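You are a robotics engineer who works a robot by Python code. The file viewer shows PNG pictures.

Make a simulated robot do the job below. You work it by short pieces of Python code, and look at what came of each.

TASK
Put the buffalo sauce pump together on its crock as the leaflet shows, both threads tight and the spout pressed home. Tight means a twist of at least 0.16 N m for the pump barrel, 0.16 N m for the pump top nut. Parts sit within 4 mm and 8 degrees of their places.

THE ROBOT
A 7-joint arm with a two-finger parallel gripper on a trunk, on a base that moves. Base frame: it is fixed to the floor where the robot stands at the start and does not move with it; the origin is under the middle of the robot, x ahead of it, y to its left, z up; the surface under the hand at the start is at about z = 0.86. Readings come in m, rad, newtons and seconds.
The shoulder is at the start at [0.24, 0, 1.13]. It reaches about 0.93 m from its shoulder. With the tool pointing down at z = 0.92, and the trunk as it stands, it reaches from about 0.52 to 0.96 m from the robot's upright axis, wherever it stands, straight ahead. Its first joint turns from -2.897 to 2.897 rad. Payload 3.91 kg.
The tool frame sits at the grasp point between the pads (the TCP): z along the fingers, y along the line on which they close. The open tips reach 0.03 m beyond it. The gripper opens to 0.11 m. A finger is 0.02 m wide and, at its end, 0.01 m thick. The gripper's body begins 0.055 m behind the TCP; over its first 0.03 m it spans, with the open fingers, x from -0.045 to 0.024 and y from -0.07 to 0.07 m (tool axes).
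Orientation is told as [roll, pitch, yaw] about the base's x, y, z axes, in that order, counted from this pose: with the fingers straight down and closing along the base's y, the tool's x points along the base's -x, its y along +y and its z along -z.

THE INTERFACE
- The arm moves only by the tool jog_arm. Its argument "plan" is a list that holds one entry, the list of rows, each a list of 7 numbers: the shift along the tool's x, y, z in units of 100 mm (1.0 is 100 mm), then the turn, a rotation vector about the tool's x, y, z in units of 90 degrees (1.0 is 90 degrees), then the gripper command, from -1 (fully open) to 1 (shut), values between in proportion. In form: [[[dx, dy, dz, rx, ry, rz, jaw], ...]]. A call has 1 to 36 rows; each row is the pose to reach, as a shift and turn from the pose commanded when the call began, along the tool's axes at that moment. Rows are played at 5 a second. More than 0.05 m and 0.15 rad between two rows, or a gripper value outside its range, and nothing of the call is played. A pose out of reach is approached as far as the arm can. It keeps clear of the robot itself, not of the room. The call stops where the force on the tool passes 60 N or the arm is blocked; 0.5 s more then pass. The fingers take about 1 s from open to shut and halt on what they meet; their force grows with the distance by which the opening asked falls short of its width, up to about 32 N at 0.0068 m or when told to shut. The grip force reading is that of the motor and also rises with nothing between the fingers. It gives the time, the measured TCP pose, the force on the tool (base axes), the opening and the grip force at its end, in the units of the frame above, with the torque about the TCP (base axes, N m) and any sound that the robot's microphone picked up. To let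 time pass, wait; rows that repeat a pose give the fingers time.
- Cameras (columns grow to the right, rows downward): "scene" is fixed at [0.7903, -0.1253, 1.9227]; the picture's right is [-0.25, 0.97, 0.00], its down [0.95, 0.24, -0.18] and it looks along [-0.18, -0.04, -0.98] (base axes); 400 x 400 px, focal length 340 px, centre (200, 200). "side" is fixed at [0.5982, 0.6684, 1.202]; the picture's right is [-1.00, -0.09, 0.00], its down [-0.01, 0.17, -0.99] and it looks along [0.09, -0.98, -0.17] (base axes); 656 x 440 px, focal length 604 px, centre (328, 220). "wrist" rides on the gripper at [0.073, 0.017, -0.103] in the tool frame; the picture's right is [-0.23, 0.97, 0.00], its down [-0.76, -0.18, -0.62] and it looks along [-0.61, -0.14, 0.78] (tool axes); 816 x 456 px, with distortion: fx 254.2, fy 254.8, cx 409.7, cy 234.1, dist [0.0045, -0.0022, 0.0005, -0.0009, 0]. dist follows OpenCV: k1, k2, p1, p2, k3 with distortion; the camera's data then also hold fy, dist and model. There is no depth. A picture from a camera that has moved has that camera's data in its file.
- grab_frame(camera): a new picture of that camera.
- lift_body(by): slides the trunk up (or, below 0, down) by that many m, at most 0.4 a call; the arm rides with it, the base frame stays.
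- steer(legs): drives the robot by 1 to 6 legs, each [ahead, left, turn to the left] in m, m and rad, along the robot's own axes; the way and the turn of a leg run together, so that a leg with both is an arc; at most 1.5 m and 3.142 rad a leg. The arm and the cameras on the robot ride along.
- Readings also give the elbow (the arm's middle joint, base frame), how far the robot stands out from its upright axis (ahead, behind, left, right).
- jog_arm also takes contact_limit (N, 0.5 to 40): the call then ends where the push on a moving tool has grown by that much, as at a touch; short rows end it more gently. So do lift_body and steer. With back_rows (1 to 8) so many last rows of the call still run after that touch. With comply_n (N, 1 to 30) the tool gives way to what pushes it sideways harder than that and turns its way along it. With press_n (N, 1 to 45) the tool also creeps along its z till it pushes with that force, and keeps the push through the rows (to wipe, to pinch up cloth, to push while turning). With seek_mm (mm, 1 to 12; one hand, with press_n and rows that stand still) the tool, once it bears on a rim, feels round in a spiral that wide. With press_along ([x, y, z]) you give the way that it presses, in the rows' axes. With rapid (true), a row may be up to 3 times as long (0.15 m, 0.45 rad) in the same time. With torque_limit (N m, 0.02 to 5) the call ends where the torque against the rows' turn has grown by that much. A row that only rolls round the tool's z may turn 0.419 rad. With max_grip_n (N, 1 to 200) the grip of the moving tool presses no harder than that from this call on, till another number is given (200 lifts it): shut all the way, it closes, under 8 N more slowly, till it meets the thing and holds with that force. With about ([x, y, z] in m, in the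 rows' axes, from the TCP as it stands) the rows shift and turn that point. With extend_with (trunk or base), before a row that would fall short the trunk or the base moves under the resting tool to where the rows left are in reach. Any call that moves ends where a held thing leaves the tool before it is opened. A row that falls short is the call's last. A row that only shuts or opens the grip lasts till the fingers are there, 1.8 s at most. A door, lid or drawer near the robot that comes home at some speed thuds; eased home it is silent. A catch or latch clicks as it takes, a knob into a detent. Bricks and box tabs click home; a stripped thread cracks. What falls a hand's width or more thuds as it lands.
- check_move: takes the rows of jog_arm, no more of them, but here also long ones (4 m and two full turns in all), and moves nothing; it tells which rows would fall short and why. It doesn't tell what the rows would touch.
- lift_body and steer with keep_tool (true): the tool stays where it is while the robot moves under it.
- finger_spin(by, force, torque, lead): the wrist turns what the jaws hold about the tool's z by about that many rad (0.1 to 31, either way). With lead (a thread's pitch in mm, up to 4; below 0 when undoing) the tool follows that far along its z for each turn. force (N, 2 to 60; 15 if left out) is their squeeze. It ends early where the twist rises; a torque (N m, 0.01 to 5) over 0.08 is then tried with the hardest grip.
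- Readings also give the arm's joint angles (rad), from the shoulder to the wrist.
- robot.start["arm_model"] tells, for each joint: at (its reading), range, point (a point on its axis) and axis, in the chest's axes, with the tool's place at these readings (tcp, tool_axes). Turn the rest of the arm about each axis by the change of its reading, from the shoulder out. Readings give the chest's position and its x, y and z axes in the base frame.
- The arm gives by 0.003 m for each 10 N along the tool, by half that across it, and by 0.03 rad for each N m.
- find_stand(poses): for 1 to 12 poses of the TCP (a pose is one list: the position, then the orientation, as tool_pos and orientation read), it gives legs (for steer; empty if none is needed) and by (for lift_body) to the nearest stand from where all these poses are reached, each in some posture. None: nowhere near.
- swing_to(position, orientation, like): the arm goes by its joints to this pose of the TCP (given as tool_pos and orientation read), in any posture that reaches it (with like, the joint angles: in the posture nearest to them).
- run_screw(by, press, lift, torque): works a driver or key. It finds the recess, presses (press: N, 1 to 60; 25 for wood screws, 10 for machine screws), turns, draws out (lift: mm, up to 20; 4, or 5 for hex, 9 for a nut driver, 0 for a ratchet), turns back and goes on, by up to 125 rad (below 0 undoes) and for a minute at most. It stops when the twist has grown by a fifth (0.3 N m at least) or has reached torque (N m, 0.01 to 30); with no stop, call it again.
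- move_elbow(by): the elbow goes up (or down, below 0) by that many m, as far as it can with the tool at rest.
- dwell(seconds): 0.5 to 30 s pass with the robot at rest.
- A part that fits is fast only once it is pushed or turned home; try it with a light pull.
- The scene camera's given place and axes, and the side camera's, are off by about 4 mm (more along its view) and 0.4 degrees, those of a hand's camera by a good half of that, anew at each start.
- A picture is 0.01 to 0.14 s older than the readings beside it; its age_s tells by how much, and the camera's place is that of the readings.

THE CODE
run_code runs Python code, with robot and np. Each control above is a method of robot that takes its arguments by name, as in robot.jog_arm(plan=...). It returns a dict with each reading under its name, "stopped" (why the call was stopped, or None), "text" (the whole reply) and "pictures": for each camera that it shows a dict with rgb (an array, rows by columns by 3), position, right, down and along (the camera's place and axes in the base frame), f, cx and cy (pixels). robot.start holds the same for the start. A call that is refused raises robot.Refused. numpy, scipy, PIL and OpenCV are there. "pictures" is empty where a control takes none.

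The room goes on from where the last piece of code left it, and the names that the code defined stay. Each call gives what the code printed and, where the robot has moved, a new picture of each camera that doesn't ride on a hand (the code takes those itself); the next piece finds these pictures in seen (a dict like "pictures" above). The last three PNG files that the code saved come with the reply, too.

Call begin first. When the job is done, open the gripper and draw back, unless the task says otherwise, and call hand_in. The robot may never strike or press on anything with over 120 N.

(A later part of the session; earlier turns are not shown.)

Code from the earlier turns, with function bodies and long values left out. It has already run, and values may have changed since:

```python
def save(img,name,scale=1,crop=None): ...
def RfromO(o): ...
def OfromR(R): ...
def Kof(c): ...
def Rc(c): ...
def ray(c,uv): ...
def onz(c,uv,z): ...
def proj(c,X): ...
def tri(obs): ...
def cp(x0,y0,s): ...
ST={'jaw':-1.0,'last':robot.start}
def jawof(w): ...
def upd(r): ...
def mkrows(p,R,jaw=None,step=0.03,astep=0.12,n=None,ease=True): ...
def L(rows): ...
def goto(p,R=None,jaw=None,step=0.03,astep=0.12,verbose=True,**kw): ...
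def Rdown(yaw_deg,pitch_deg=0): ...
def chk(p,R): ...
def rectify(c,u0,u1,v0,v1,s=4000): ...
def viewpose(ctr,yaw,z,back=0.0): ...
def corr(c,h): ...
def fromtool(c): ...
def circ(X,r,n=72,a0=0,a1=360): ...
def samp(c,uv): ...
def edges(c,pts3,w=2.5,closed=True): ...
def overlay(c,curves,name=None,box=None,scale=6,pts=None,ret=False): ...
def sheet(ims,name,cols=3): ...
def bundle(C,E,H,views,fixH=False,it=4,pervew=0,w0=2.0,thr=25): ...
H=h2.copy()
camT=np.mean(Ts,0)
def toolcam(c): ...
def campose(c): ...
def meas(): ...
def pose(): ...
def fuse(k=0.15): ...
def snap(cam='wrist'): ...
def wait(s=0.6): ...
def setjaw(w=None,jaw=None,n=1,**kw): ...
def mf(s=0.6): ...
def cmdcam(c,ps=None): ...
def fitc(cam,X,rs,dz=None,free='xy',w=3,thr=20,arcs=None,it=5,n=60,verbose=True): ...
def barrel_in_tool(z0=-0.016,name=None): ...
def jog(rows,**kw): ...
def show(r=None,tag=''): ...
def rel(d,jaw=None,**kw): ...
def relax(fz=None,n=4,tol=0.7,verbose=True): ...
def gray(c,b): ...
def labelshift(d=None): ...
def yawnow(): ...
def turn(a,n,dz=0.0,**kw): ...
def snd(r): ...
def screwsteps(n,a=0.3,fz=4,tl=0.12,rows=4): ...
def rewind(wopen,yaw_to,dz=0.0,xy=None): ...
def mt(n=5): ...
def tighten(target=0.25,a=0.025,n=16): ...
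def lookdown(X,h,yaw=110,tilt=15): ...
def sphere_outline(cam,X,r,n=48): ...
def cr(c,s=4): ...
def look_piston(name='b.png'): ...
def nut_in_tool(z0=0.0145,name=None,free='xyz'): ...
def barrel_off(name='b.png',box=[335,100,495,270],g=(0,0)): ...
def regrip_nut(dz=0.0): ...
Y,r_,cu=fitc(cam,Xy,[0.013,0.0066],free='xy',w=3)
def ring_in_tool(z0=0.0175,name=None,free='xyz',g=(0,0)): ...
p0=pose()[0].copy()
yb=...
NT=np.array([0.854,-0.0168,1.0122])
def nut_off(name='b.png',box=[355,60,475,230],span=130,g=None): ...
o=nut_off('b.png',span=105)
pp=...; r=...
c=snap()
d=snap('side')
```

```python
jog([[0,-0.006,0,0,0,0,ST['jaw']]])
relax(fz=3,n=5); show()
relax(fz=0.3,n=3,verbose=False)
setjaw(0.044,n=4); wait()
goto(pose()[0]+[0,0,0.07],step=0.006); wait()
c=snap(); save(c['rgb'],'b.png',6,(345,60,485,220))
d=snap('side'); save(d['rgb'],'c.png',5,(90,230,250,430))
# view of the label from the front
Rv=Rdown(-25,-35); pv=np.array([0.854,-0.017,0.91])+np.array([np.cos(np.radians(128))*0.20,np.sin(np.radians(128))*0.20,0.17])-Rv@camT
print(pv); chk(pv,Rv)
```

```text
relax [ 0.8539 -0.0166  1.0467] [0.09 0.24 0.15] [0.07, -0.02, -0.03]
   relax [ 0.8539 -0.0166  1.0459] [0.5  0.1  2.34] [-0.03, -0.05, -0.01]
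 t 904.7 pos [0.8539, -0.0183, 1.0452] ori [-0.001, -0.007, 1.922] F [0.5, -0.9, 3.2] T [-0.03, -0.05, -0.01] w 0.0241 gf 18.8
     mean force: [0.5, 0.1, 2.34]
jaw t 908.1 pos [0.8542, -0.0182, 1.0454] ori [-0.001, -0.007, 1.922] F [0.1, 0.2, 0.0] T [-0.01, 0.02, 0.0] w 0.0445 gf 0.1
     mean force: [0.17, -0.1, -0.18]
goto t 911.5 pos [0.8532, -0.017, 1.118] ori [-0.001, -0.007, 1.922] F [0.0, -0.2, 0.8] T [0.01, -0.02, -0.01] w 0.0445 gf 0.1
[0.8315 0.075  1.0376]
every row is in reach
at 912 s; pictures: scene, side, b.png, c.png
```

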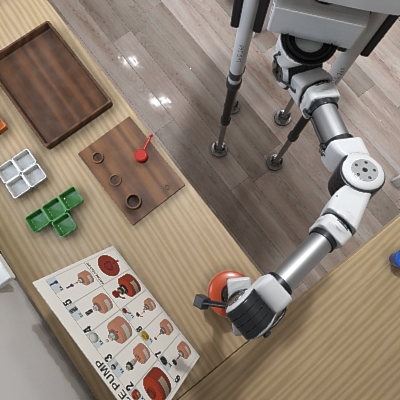

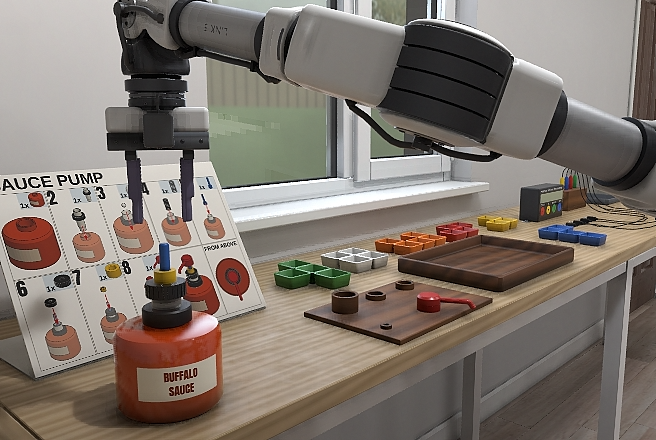

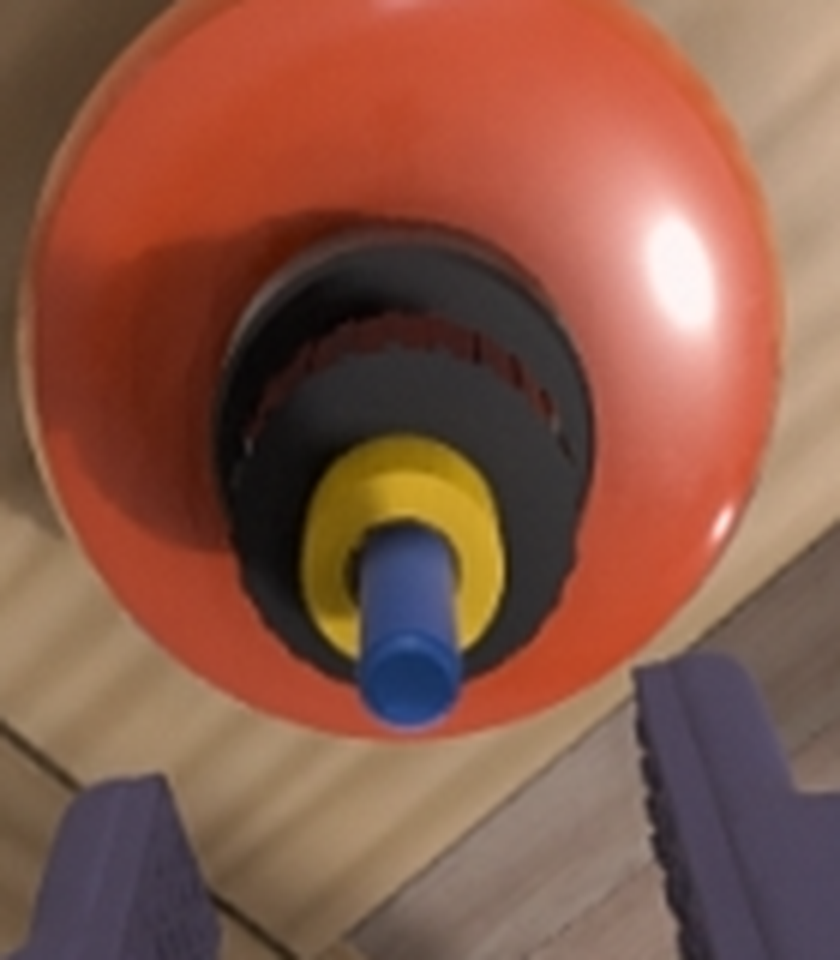

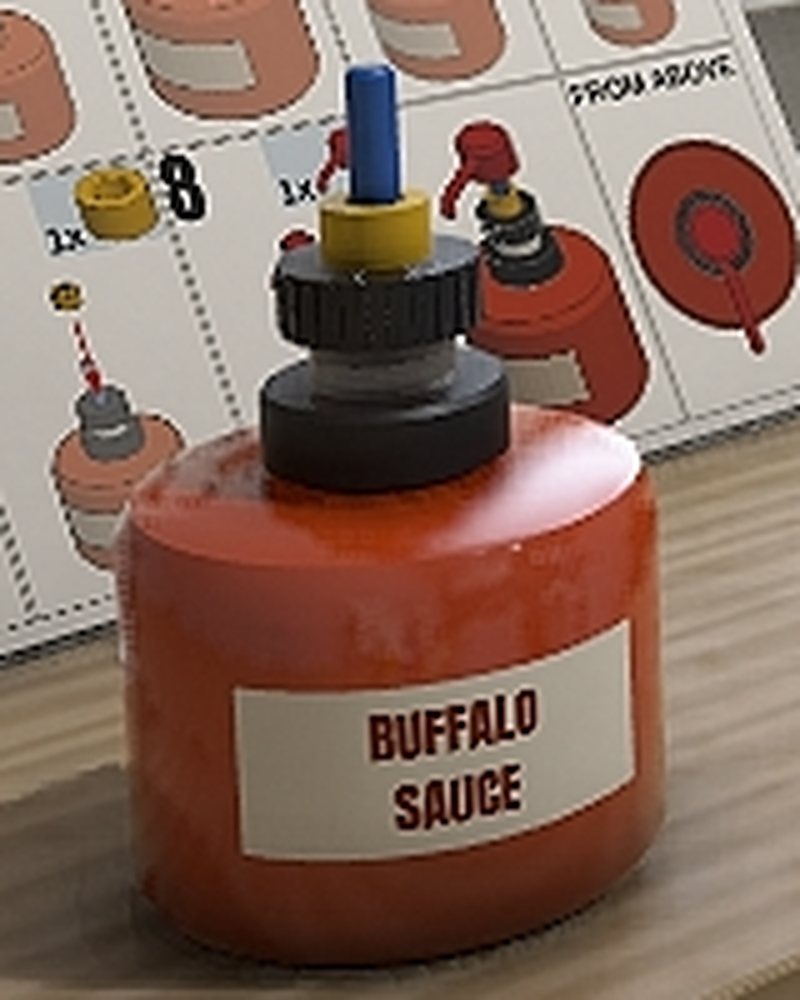

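```python
def cyl_angle(cam,uv,ctr,r):
    o,v=ray(cam,uv); a=v[:2]@v[:2]; bb=2*(o[:2]-ctr)@v[:2]; cq=(o[:2]-ctr)@(o[:2]-ctr)-r*r
    t=(-bb-np.sqrt(bb*bb-4*a*cq))/(2*a); X=o+t*v; return np.degrees(np.arctan2(X[1]-ctr[1],X[0]-ctr[0])),X[2]
def sil_ctr(cam,uvL,uvR,guess):
    o,vL=ray(cam,uvL); _,vR=ray(cam,uvR); aL=vL[:2]/np.linalg.norm(vL[:2]); aR=vR[:2]/np.linalg.norm(vR[:2]); m=(aL+aR)/np.linalg.norm(aL+aR)
    D_=np.linalg.norm(guess-o[:2]); return o[:2]+m*D_,D_*np.sin(np.arccos(aL@aR)/2)
e_=cp(90,230,5); ctr2,rad=sil_ctr(d,e_(126,770),e_(664,700),np.array([0.854,-0.017])); print(ctr2,rad)
aL=cyl_angle(d,e_(237,770),ctr2,rad); aR=cyl_angle(d,e_(631,700),ctr2,rad); aT=cyl_angle(d,e_(455,730),ctr2,rad); print(aL,aR,(aL[0]+aR[0])/2,aT)
pf=np.array([0.854,-0.017])+0.115*np.array([np.cos(np.radians(128)),np.sin(np.radians(128))])
goto([*pf,1.13],Rdown(200),jaw=-1,verbose=False)
goto([*pf,1.13],Rdown(297),verbose=False)
goto([*pf,1.0],Rdown(297),step=0.015,contact_limit=5); wait(); fuse(0.7)
cl=snap(); save(cl['rgb'],'a.png',5,(300,110,520,310)); print(ST['last']['joint angles'])
```

```text
[ 0.8558 -0.0163] 0.0642513236804803
(np.float64(76.35590064051407), np.float64(0.9048563684609001)) (np.float64(167.07765144232314), np.float64(0.9038409624260225)) 121.7167760414186 (np.float64(121.25605604808665), np.float64(0.913065560254791))
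goto t 924.4 pos [0.7833, 0.0728, 0.9989] ori [0.0, 0.002, -1.103] F [-0.3, -0.8, 0.0] T [0.01, 0.01, -0.01] w 0.1098 gf 0.0
[-0.934, 1.873, 1.67, 1.593, 1.271, 1.471, -2.667]
at 925 s; pictures: scene, side, a.png
```

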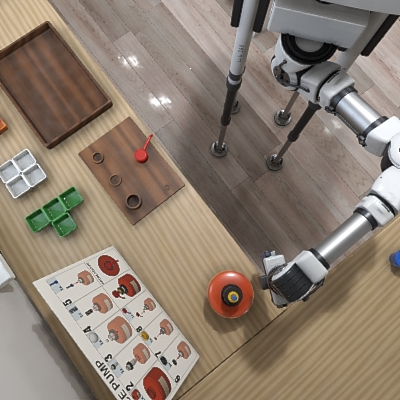

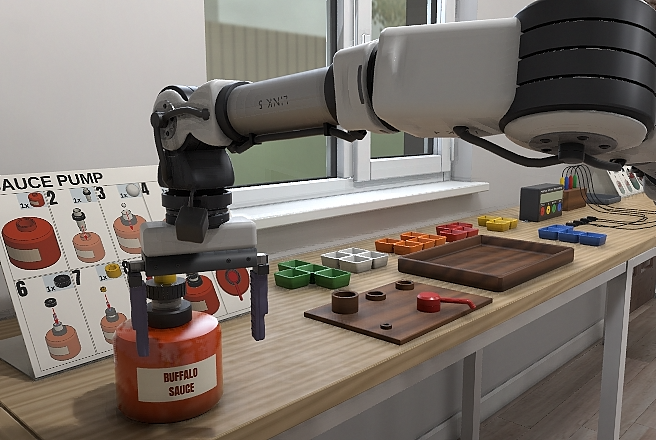

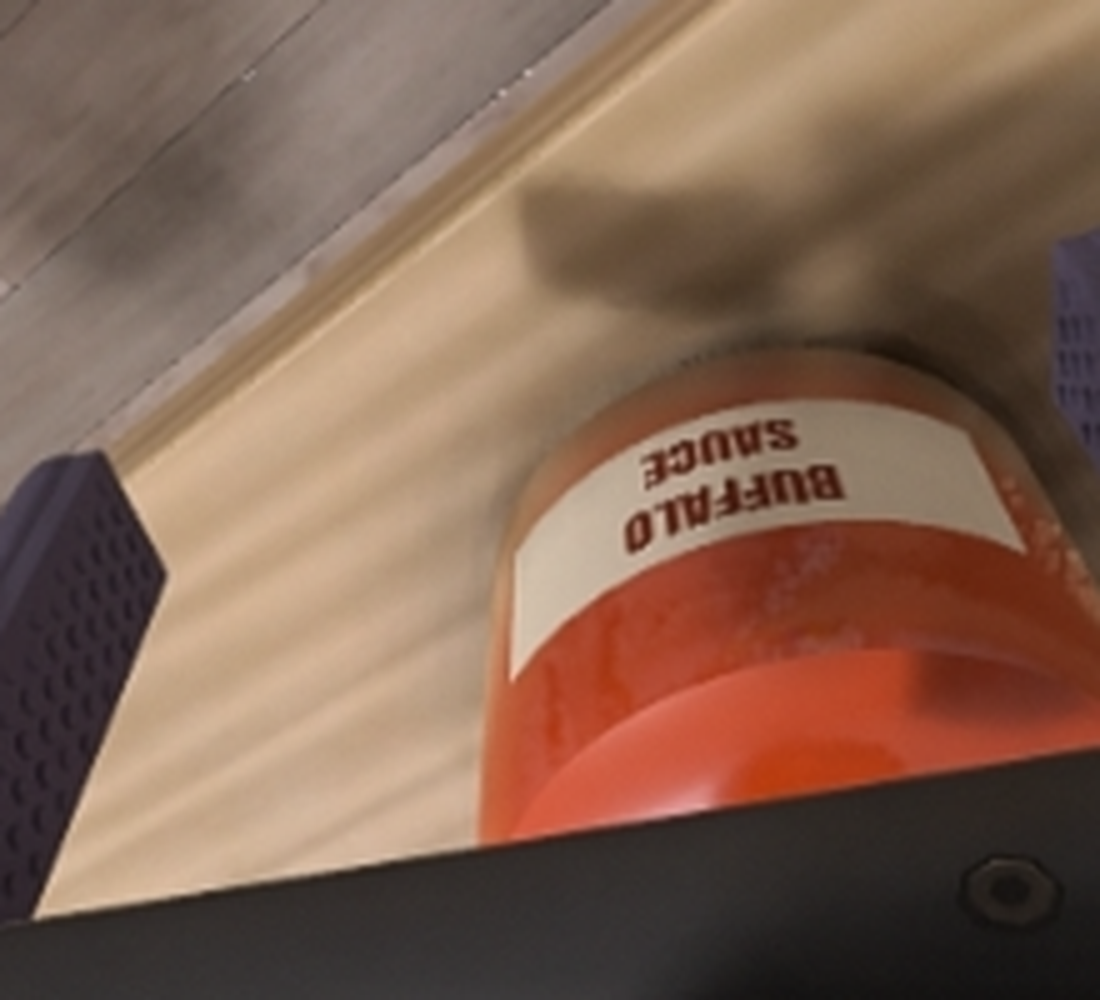

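```python
cam=corr(cl,H); f_=cp(300,110,5); ctrK=np.array([0.8541,-0.0168])
A=[cyl_angle(cam,f_(*uv),ctrK,0.0648) for uv in [(515,552),(511,683),(968,432),(1026,555)]]; print(A,np.mean([a[0] for a in A]))
for uv1,uv2,z in [((515,552),(968,432),0.888),((511,683),(1026,555),0.93)]:
    dd=onz(cam,f_(*uv1),z)-onz(cam,f_(*uv2),z); print(np.degrees(np.arctan2(dd[1],dd[0]))%360-90)
goto([*pf,1.14],Rdown(297),step=0.02,verbose=False)
goto([0.72,-0.08,1.14],Rdown(200),verbose=False)
Xh=np.array([0.5106,-0.3843,0.8969])
goto([*Xh[:2],1.05],Rdown(171),jaw=jawof(0.06),verbose=False); fuse(0.7)
goto([*Xh[:2],0.96],Rdown(171)); wait(); fuse(0.4)
c=snap(); cam=cmdcam(c); print(pose()[0],campose(c)[0],OfromR(campose(c)[1]))
save(c['rgb'],'a.png',6,(335,110,495,280))
d=snap('side'); save(d['rgb'],'c.png',12,(405,265,490,325))
```

```text
[(np.float64(165.78192254144855), np.float64(0.8941738154410886)), (np.float64(165.37590646766017), np.float64(0.9342453989649411)), (np.float64(78.96331962040858), np.float64(0.8962850301571368)), (np.float64(79.86242117572031), np.float64(0.9358288967587001))] 122.4958924513094
121.4678765234319
121.77178693575956
goto t 934.7 pos [0.5097, -0.3868, 0.9578] ori [0.0, 0.002, 2.983] F [-0.3, 0.9, -0.1] T [-0.04, -0.01, 0.05] w 0.0597 gf 0.1
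[ 0.5104 -0.3853  0.9591] [ 0.5099 -0.3869  0.9582] [-0.0029  0.0016  2.9826]
at 935 s; pictures: scene, side, a.png, c.png
```

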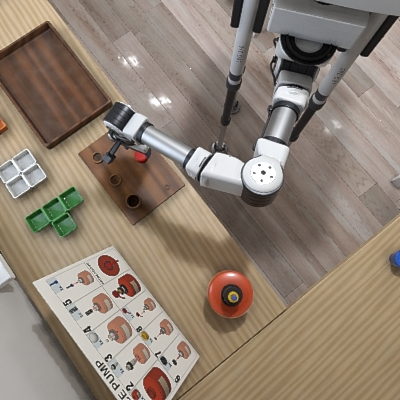

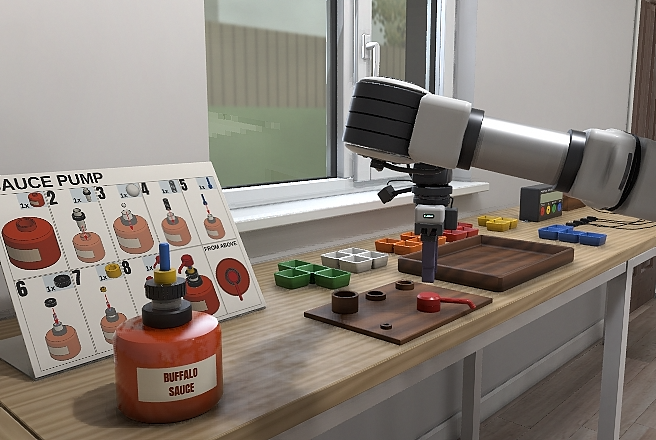

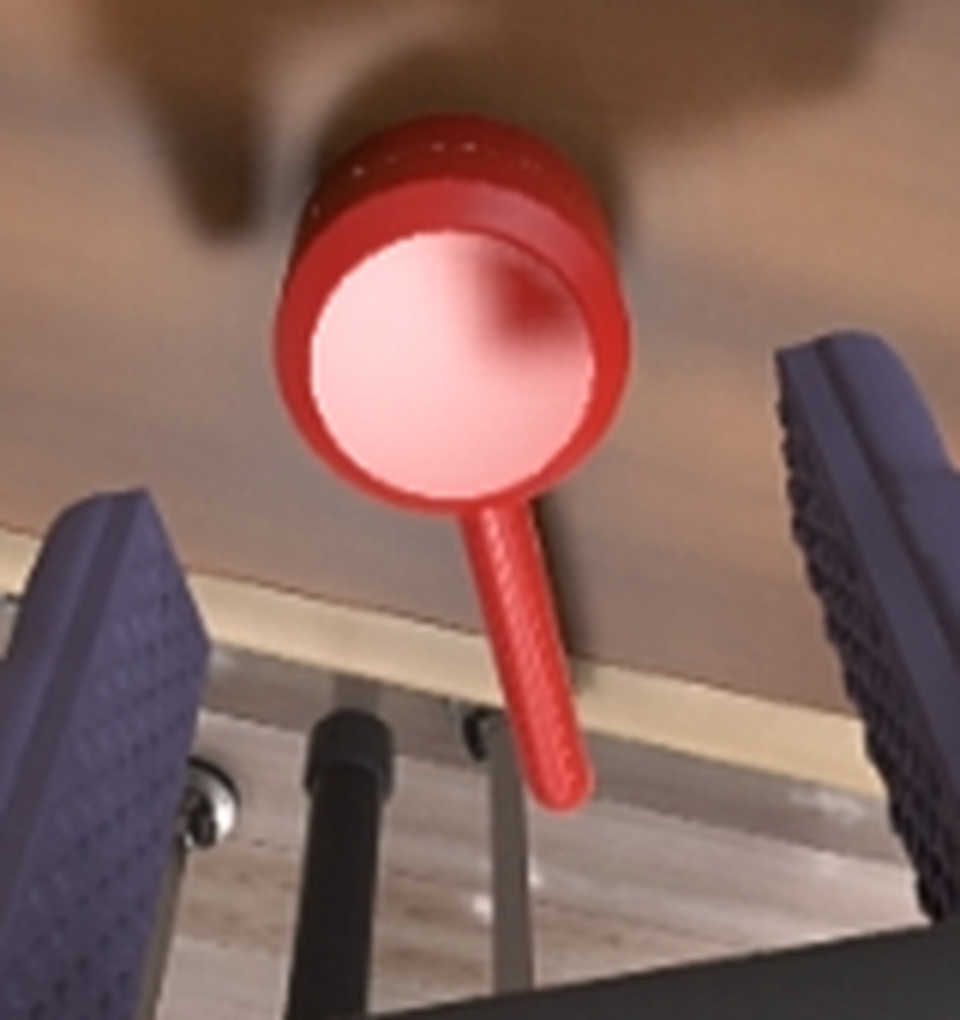

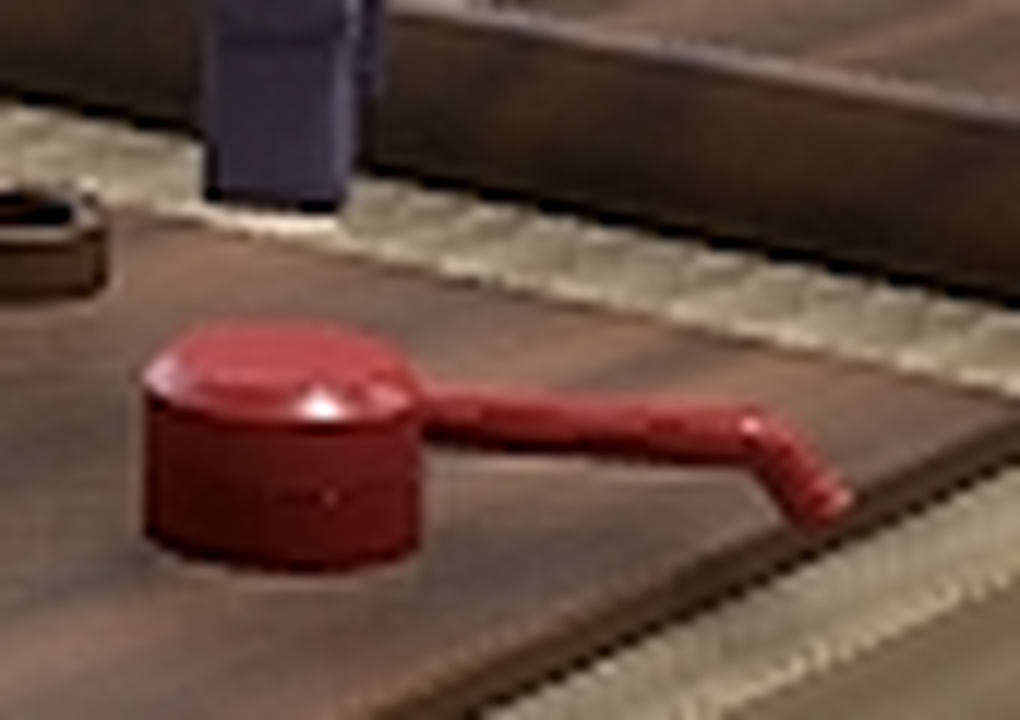

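```python
g_=cp(335,110,6)
Y,r_,cu=fitc(cam,Xh,[0.0164],free='xy',w=3)
for uv,z in [((497,520),0.8885),((528,650),0.887),((558,770),0.885)]:
    P1=onz(cam,g_(*uv),z); print(P1,np.degrees(np.arctan2(P1[1]-Y[1],P1[0]-Y[0])))
def head_in_tool(z0=0.007,name=None,free='xy'):
    c=snap(); cam=cmdcam(c); pp,RR=pose(); yw=np.degrees(OfromR(RR)[2])
    Y,r_,cu=fitc(cam,pp+RR@[0,0,z0],[0.0164],free=free,w=3,thr=8,verbose=False)
    if name: overlay(cam,cu+[circ(Y-[0,0,0.004],0.0205,40),np.array([Y+RR@[-t,0,0.009+0.05*(t-0.02)] for t in np.arange(0.02,0.068,0.004)])],name,scale=7)
    return RR.T@(Y-pp)
goto([*Y[:2],0.904],Rdown(171),step=0.004,contact_limit=3); print(mf())
hb=head_in_tool(name='a.png'); print(hb, head_in_tool(free='xyz'))
```

```text
fit [ 0.5098 -0.3826  0.8969] [0.0164] med 0.12 n 57
[ 0.4851 -0.3789  0.8885] 171.38914769555157
[ 0.4632 -0.3751  0.887 ] 170.8260973853444
[ 0.4397 -0.3712  0.885 ] 170.74832512508794
goto t 938.5 pos [0.5103, -0.3825, 0.9055] ori [0.0, 0.002, 2.983] F [0.4, -0.1, 0.3] T [-0.01, 0.03, -0.02] w 0.0597 gf 0.0
[0.17 0.16 0.22]
[0.0019 0.0014 0.007 ] [0.0015 0.0014 0.0078]
at 939 s; pictures: scene, side, a.png
```

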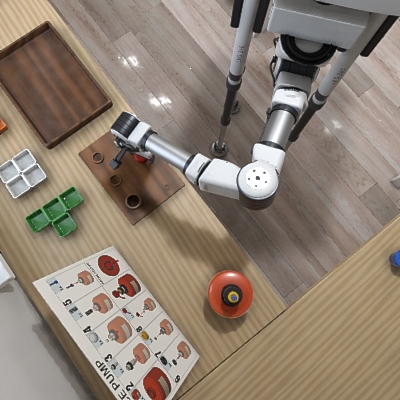

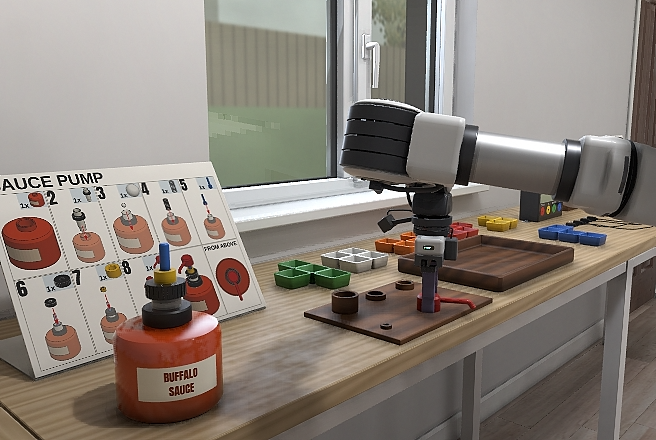

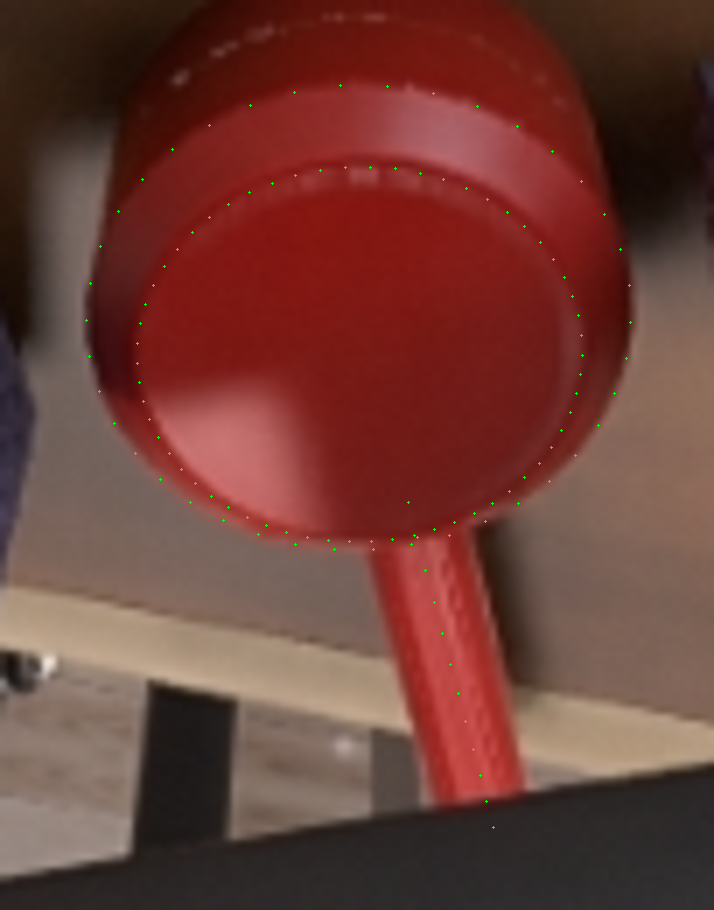

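```python
hb=head_in_tool(0.0078)
for i in range(3):
    if np.hypot(hb[0],hb[1])<0.0006: break
    jog([[hb[0]*10*0.75,hb[1]*10*0.75,0,0,0,0,ST['jaw']]]); wait(); hb=head_in_tool(0.0078); print(hb,ST['last']['orientation'])
setjaw(0.047,n=2); setjaw(jaw=1,n=3); print(mf()); hb=head_in_tool(0.0078); print(hb,head_in_tool(0.0078,free='xyz'))
p0=pose()[0].copy()
for dz in (0.004,0.015,0.04):
    r=goto(p0+[0,0,dz],step=0.003); hb=head_in_tool(0.0078,'a.png'); print(hb)
    if r['stopped']: break
d=snap('side'); save(d['rgb'],'c.png',12,(405,255,490,325))
```

```text
[ 0.0016 -0.0004  0.0078] [0.0, 0.002, 2.983]
[0.0003 0.0001 0.0078] [0.0, 0.002, 2.983]
jaw t 942.3 pos [0.511, -0.3843, 0.905] ori [0.0, 0.002, 2.983] F [-0.2, 0.7, 0.9] T [0.0, -0.02, -0.03] w 0.0467 gf 0.1
     mean force: [0.08, -0.05, 0.03]
jaw t 943.7 pos [0.5111, -0.3842, 0.9049] ori [0.0, 0.002, 2.983] F [0.2, -1.0, 0.6] T [0.0, 0.04, 0.02] w 0.0409 gf 31.4
     mean force: [-0.07, 0.04, -0.21]
[ 0.22  0.5  -0.12]
[0.0003 0.     0.0078] [0.0016 0.0006 0.0051]
goto t 945.0 pos [0.5123, -0.3834, 0.9081] ori [0.0, 0.002, 2.983] F [-0.8, 0.4, -1.4] T [0.03, -0.01, -0.01] w 0.0409 gf 32.1
[0.0003 0.     0.0078]
goto t 946.2 pos [0.5128, -0.3849, 0.9202] ori [-0.002, 0.002, 2.983] F [-1.3, -1.4, 0.5] T [-0.02, 0.0, 0.02] w 0.0409 gf 31.8
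[0.0003 0.0001 0.0078]
goto t 948.3 pos [0.5125, -0.3848, 0.945] ori [0.0, 0.002, 2.983] F [0.1, 0.2, 0.0] T [0.0, 0.03, 0.03] w 0.0409 gf 32.1
[0.0003 0.0001 0.0078]
at 948 s; pictures: scene, side, a.png, c.png
```

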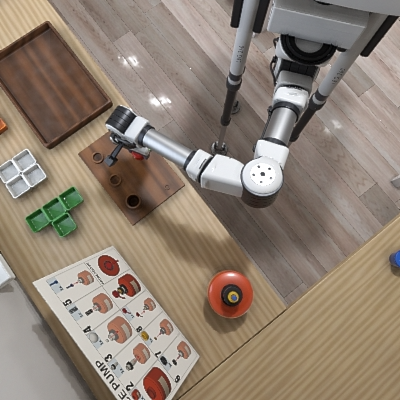

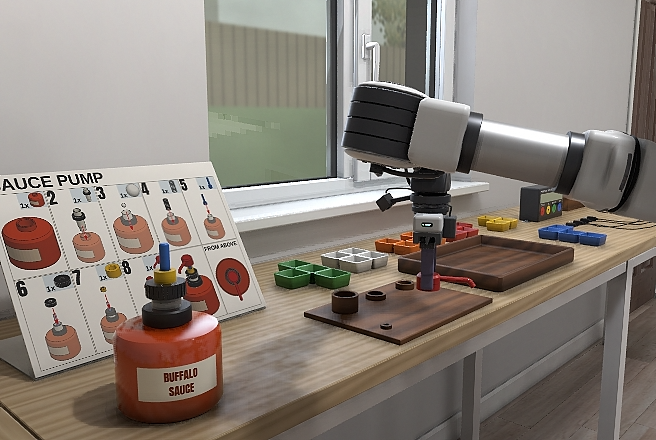

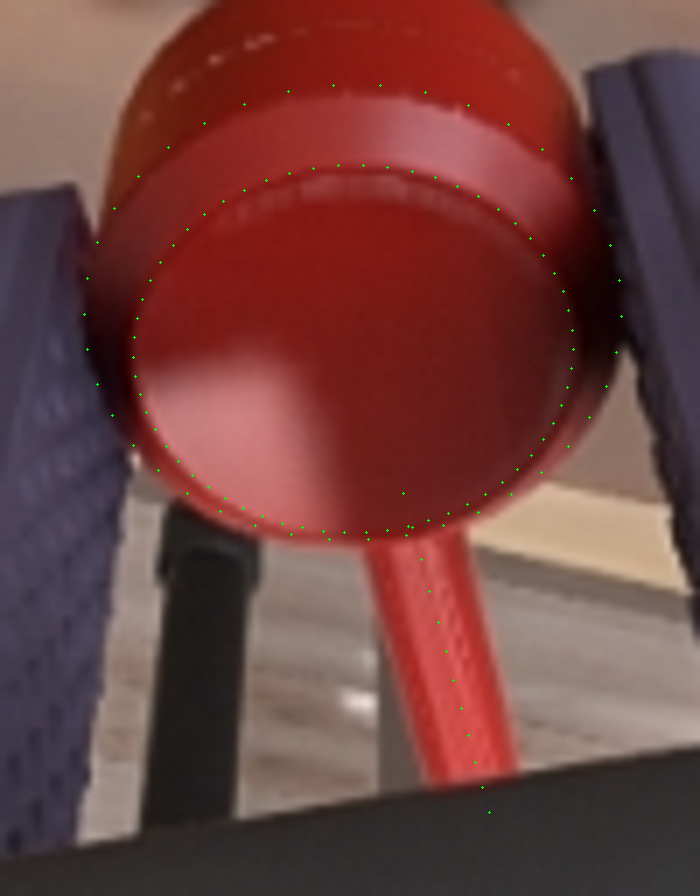

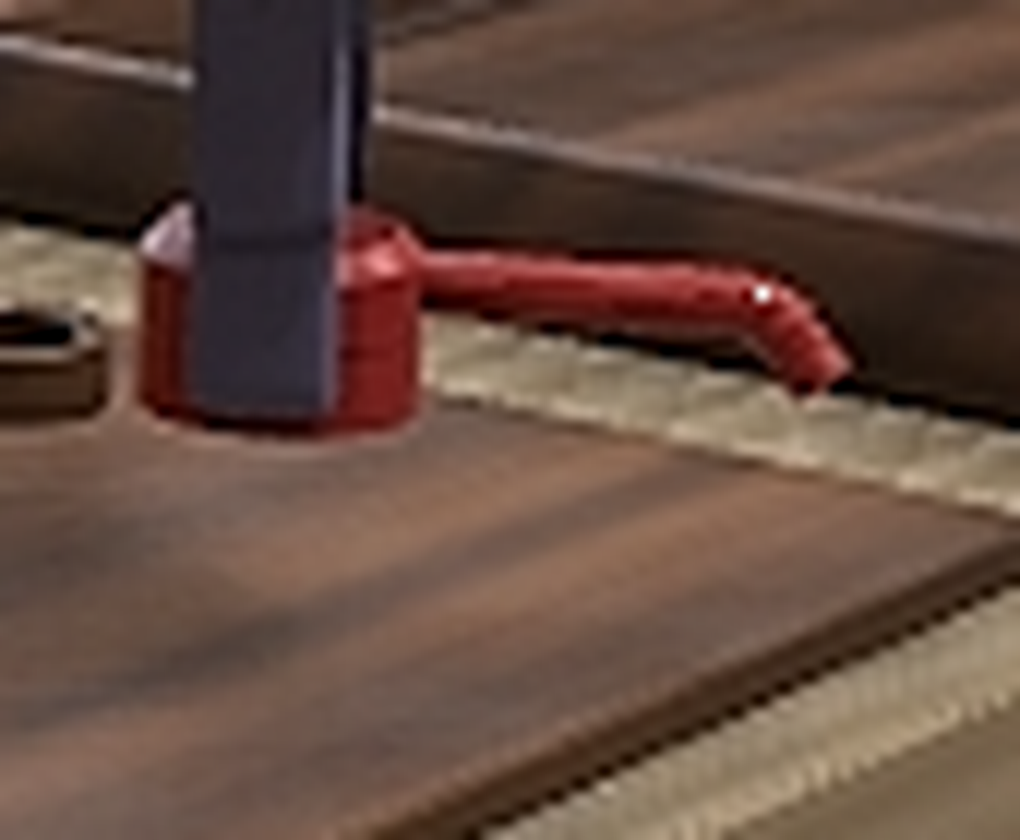

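```python
YS=121.8
r=goto([p0[0],p0[1],1.06],step=0.012)
if not r['stopped']: r=goto([0.70,-0.20,1.135],Rdown(145),step=0.018)
if not r['stopped']: r=goto([0.854,-0.0168,1.135],Rdown(YS),step=0.018)
wait(); fuse(0.7)
print(nut_off('a.png',span=110))
goto([0.854,-0.0168,1.100],Rdown(YS),step=0.004); wait()
o=nut_off('b.png',span=75,box=[350,70,480,270]); print(o,ST['last']['tool_pos'],ST['last']['orientation'],head_in_tool(0.0078))
d=snap('side'); save(d['rgb'],'c.png',9,(125,205,215,310))
```

```text
goto t 950.8 pos [0.5125, -0.384, 1.0609] ori [-0.002, 0.002, 2.985] F [0.4, 0.3, -0.1] T [-0.05, 0.01, 0.02] w 0.0409 gf 31.7
goto t 954.6 pos [0.7002, -0.2005, 1.1365] ori [-0.004, 0.0, 2.532] F [-0.3, 0.2, -0.6] T [-0.01, 0.01, 0.04] w 0.0409 gf 31.6
goto t 957.8 pos [0.8556, -0.0182, 1.1358] ori [0.001, -0.001, 2.124] F [0.2, 0.2, 0.2] T [0.0, -0.02, -0.01] w 0.0409 gf 31.1
[0.0016 0.0008 0.1236]
goto t 960.6 pos [0.8553, -0.0169, 1.101] ori [0.001, -0.001, 2.124] F [0.1, 0.2, -0.5] T [-0.01, -0.04, 0.01] w 0.0409 gf 32.4
[-0.0008  0.0002  0.0878] [0.8554, -0.0169, 1.1008] [0.001, -0.001, 2.124] [ 0.0003 -0.      0.0078]
at 961 s; pictures: scene, side, a.png, b.png, c.png
```

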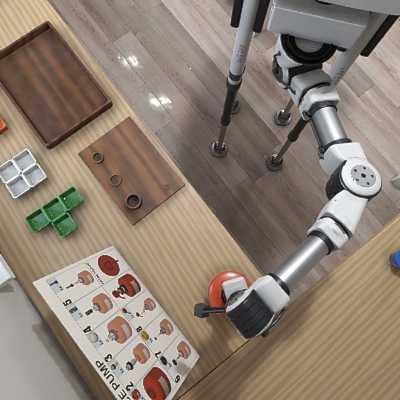

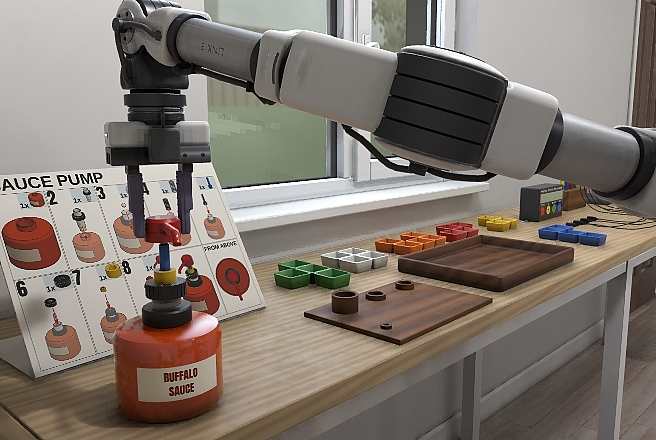

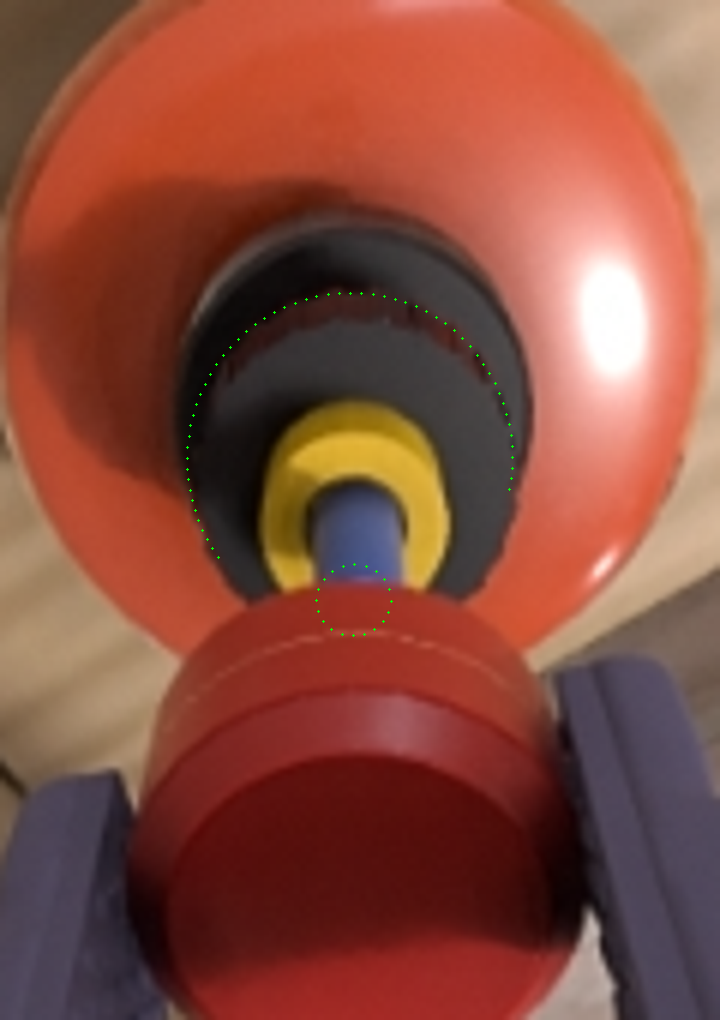

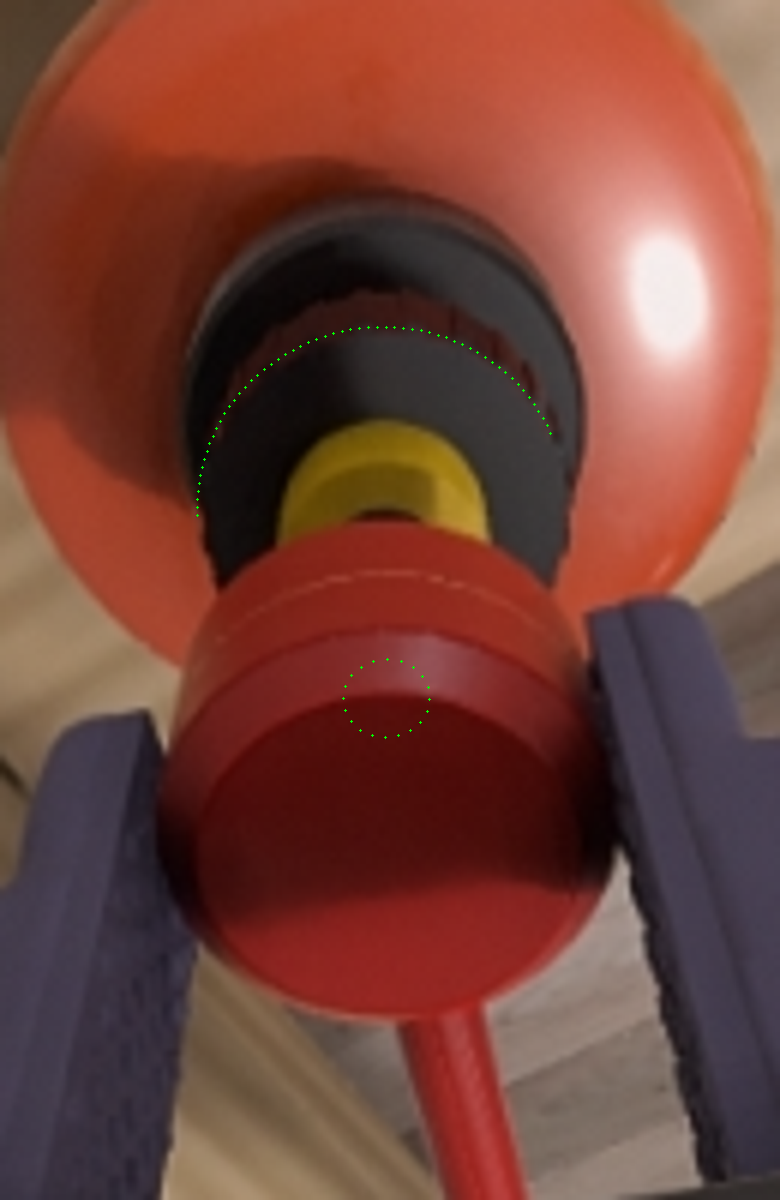

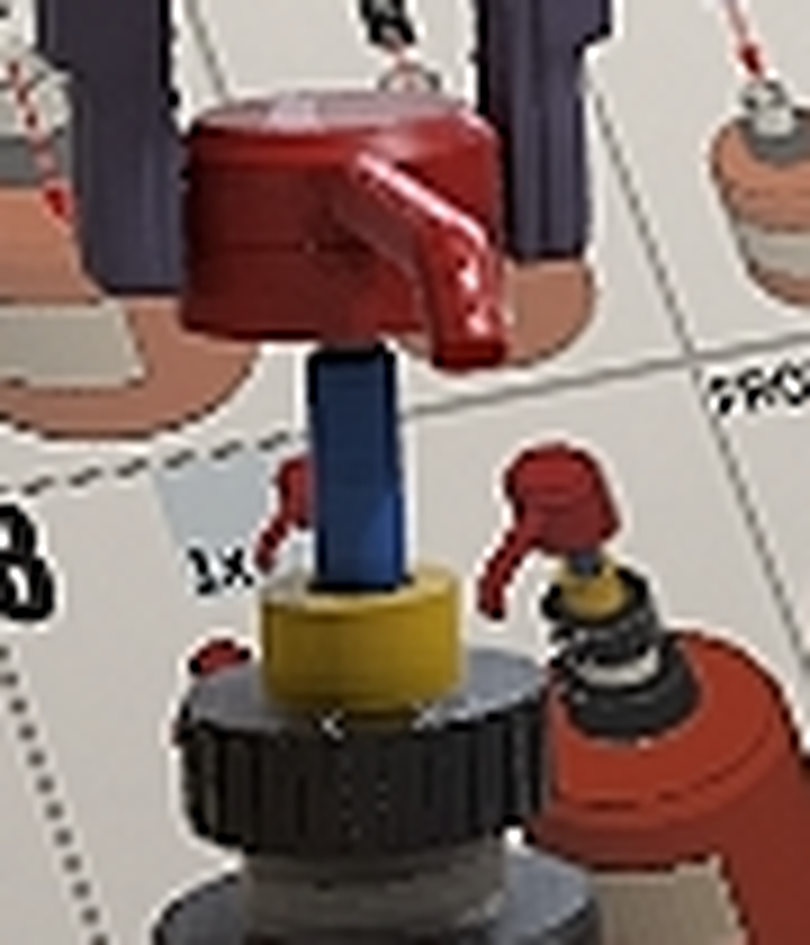

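```python
pp=pose()[0].copy()
r=goto([pp[0],pp[1],1.097],step=0.0008,contact_limit=3); wait()
o=nut_off('a.png',span=70,box=[350,70,480,270],g=(-0.0008,0.0002)); print(o)
r=goto([pp[0],pp[1],1.072],step=0.0008,contact_limit=3); print(mf(1))
o=nut_off('b.png',span=60,box=[350,70,480,270],g=(-0.0005,0.0002)); print(o)
d=snap('side'); save(d['rgb'],'c.png',9,(125,205,215,310))
```

```text
goto t 962.1 pos [0.8552, -0.0167, 1.0966] ori [0.001, -0.001, 2.124] F [0.1, 0.5, -0.4] T [-0.01, -0.01, -0.02] w 0.0409 gf 31.9
[-0.0009 -0.0001  0.0848]
goto t 967.6 pos [0.8535, -0.0173, 1.084] ori [-0.001, -0.001, 2.124] F [-0.1, 0.1, 1.0] T [-0.03, -0.06, -0.03] w 0.0409 gf 32.1
     heard: snap | stopped in row 22: the force on the tool changed by as much as was asked; the commanded pose now lies on the row's line, as far along as the tool got
[0.33 0.04 0.79]
[-0.0012 -0.0001  0.0718]
at 969 s; pictures: scene, side, a.png, b.png, c.png
```

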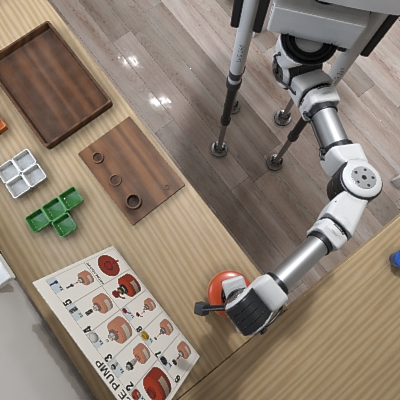

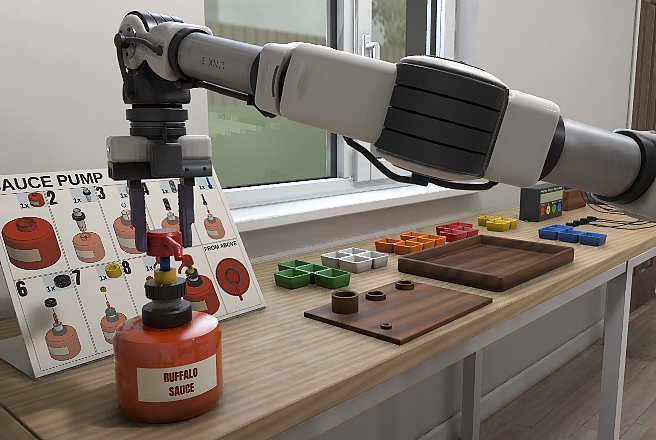

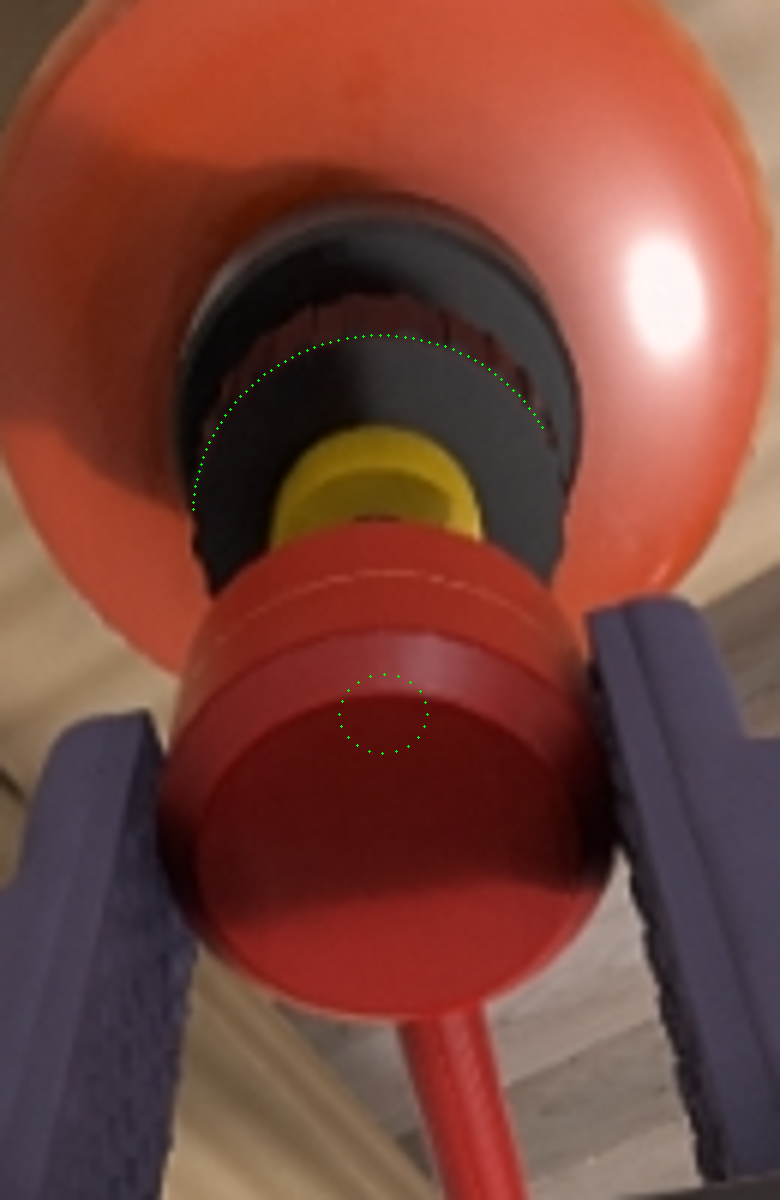

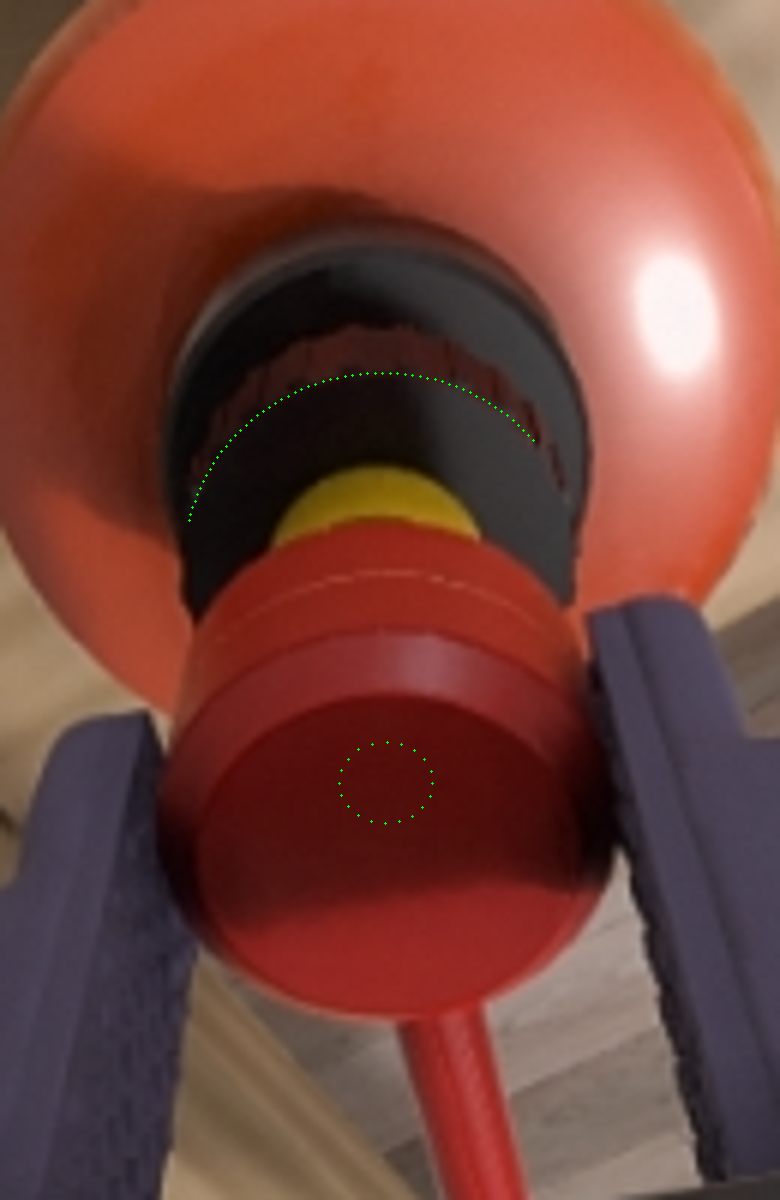

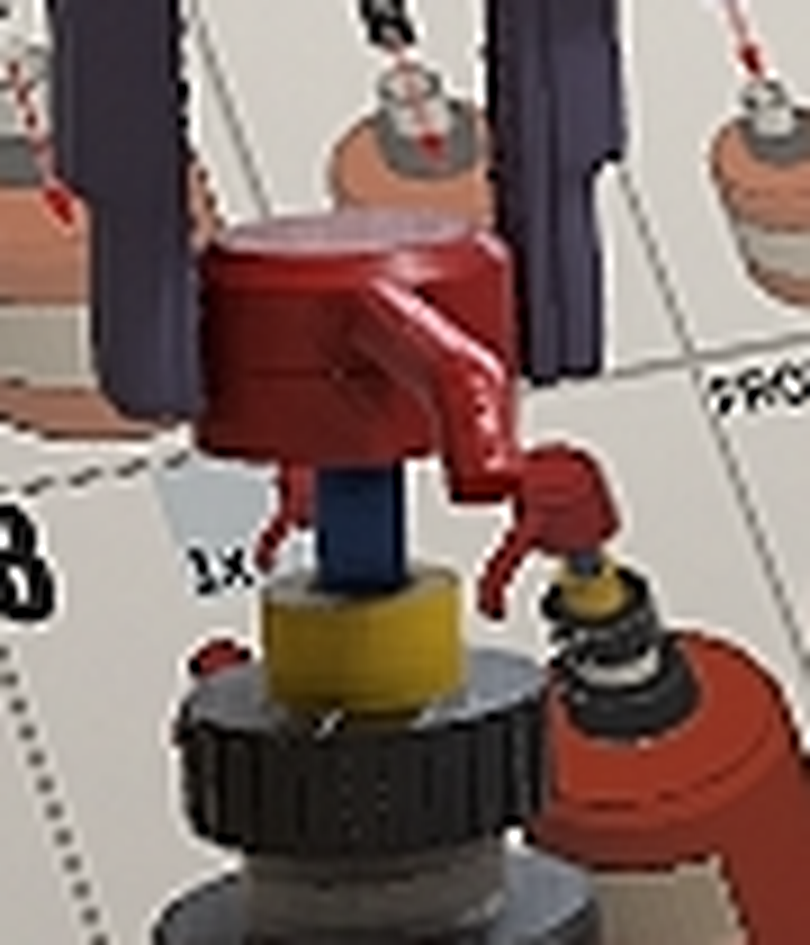

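```python
for i in range(8):
    r=jog([[0,0,0.008,0,0,0,1]]); s_=snd(r); f=mf(0.8); print(pose()[0],ST['last']['tool_pos'],f,s_,head_in_tool(0.0078))
    if f[2]>15: break
d=snap('side'); save(d['rgb'],'c.png',9,(125,205,215,310))
relax(fz=0,n=6,verbose=False); show()
```

```text
[ 0.854  -0.0168  1.0832] [0.8535, -0.0173, 1.0839] [ 0.17 -0.04  2.47] [] [ 0.0003 -0.      0.0078]
[ 0.854  -0.0168  1.0824] [0.8533, -0.0173, 1.0839] [ 0.51 -0.02  4.57] [] [ 0.0004 -0.      0.0078]
[ 0.854  -0.0168  1.0816] [0.8532, -0.0173, 1.0839] [ 0.61 -0.08  6.11] [] [ 0.0003 -0.      0.0078]
[ 0.854  -0.0168  1.0808] [0.8535, -0.0172, 1.0839] [-0.16  0.22  8.03] [] [0.0003 0.     0.0078]
[ 0.854  -0.0168  1.08  ] [0.8531, -0.0173, 1.0839] [0.67 0.26 9.54] [] [ 0.0003 -0.      0.0078]
[ 0.854  -0.0168  1.0792] [0.8531, -0.0173, 1.0839] [0.32 0.29 9.7 ] [] [ 0.0003 -0.      0.0078]
[ 0.854  -0.0168  1.0784] [0.853, -0.017, 1.0836] [ 1.11  0.31 11.35] [] [ 0.0003 -0.0001  0.0078]
[ 0.854  -0.0168  1.0776] [0.8532, -0.017, 1.0835] [-0.18  0.32 13.62] [] [ 0.0003 -0.      0.0078]
 t 984.1 pos [0.854, -0.017, 1.084] ori [0.002, -0.002, 2.125] F [1.3, 0.5, 0.7] T [0.0, -0.05, -0.03] w 0.0409 gf 32.1
     mean force: [0.54, 0.19, 0.34]
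at 984 s; pictures: scene, side, c.png
```

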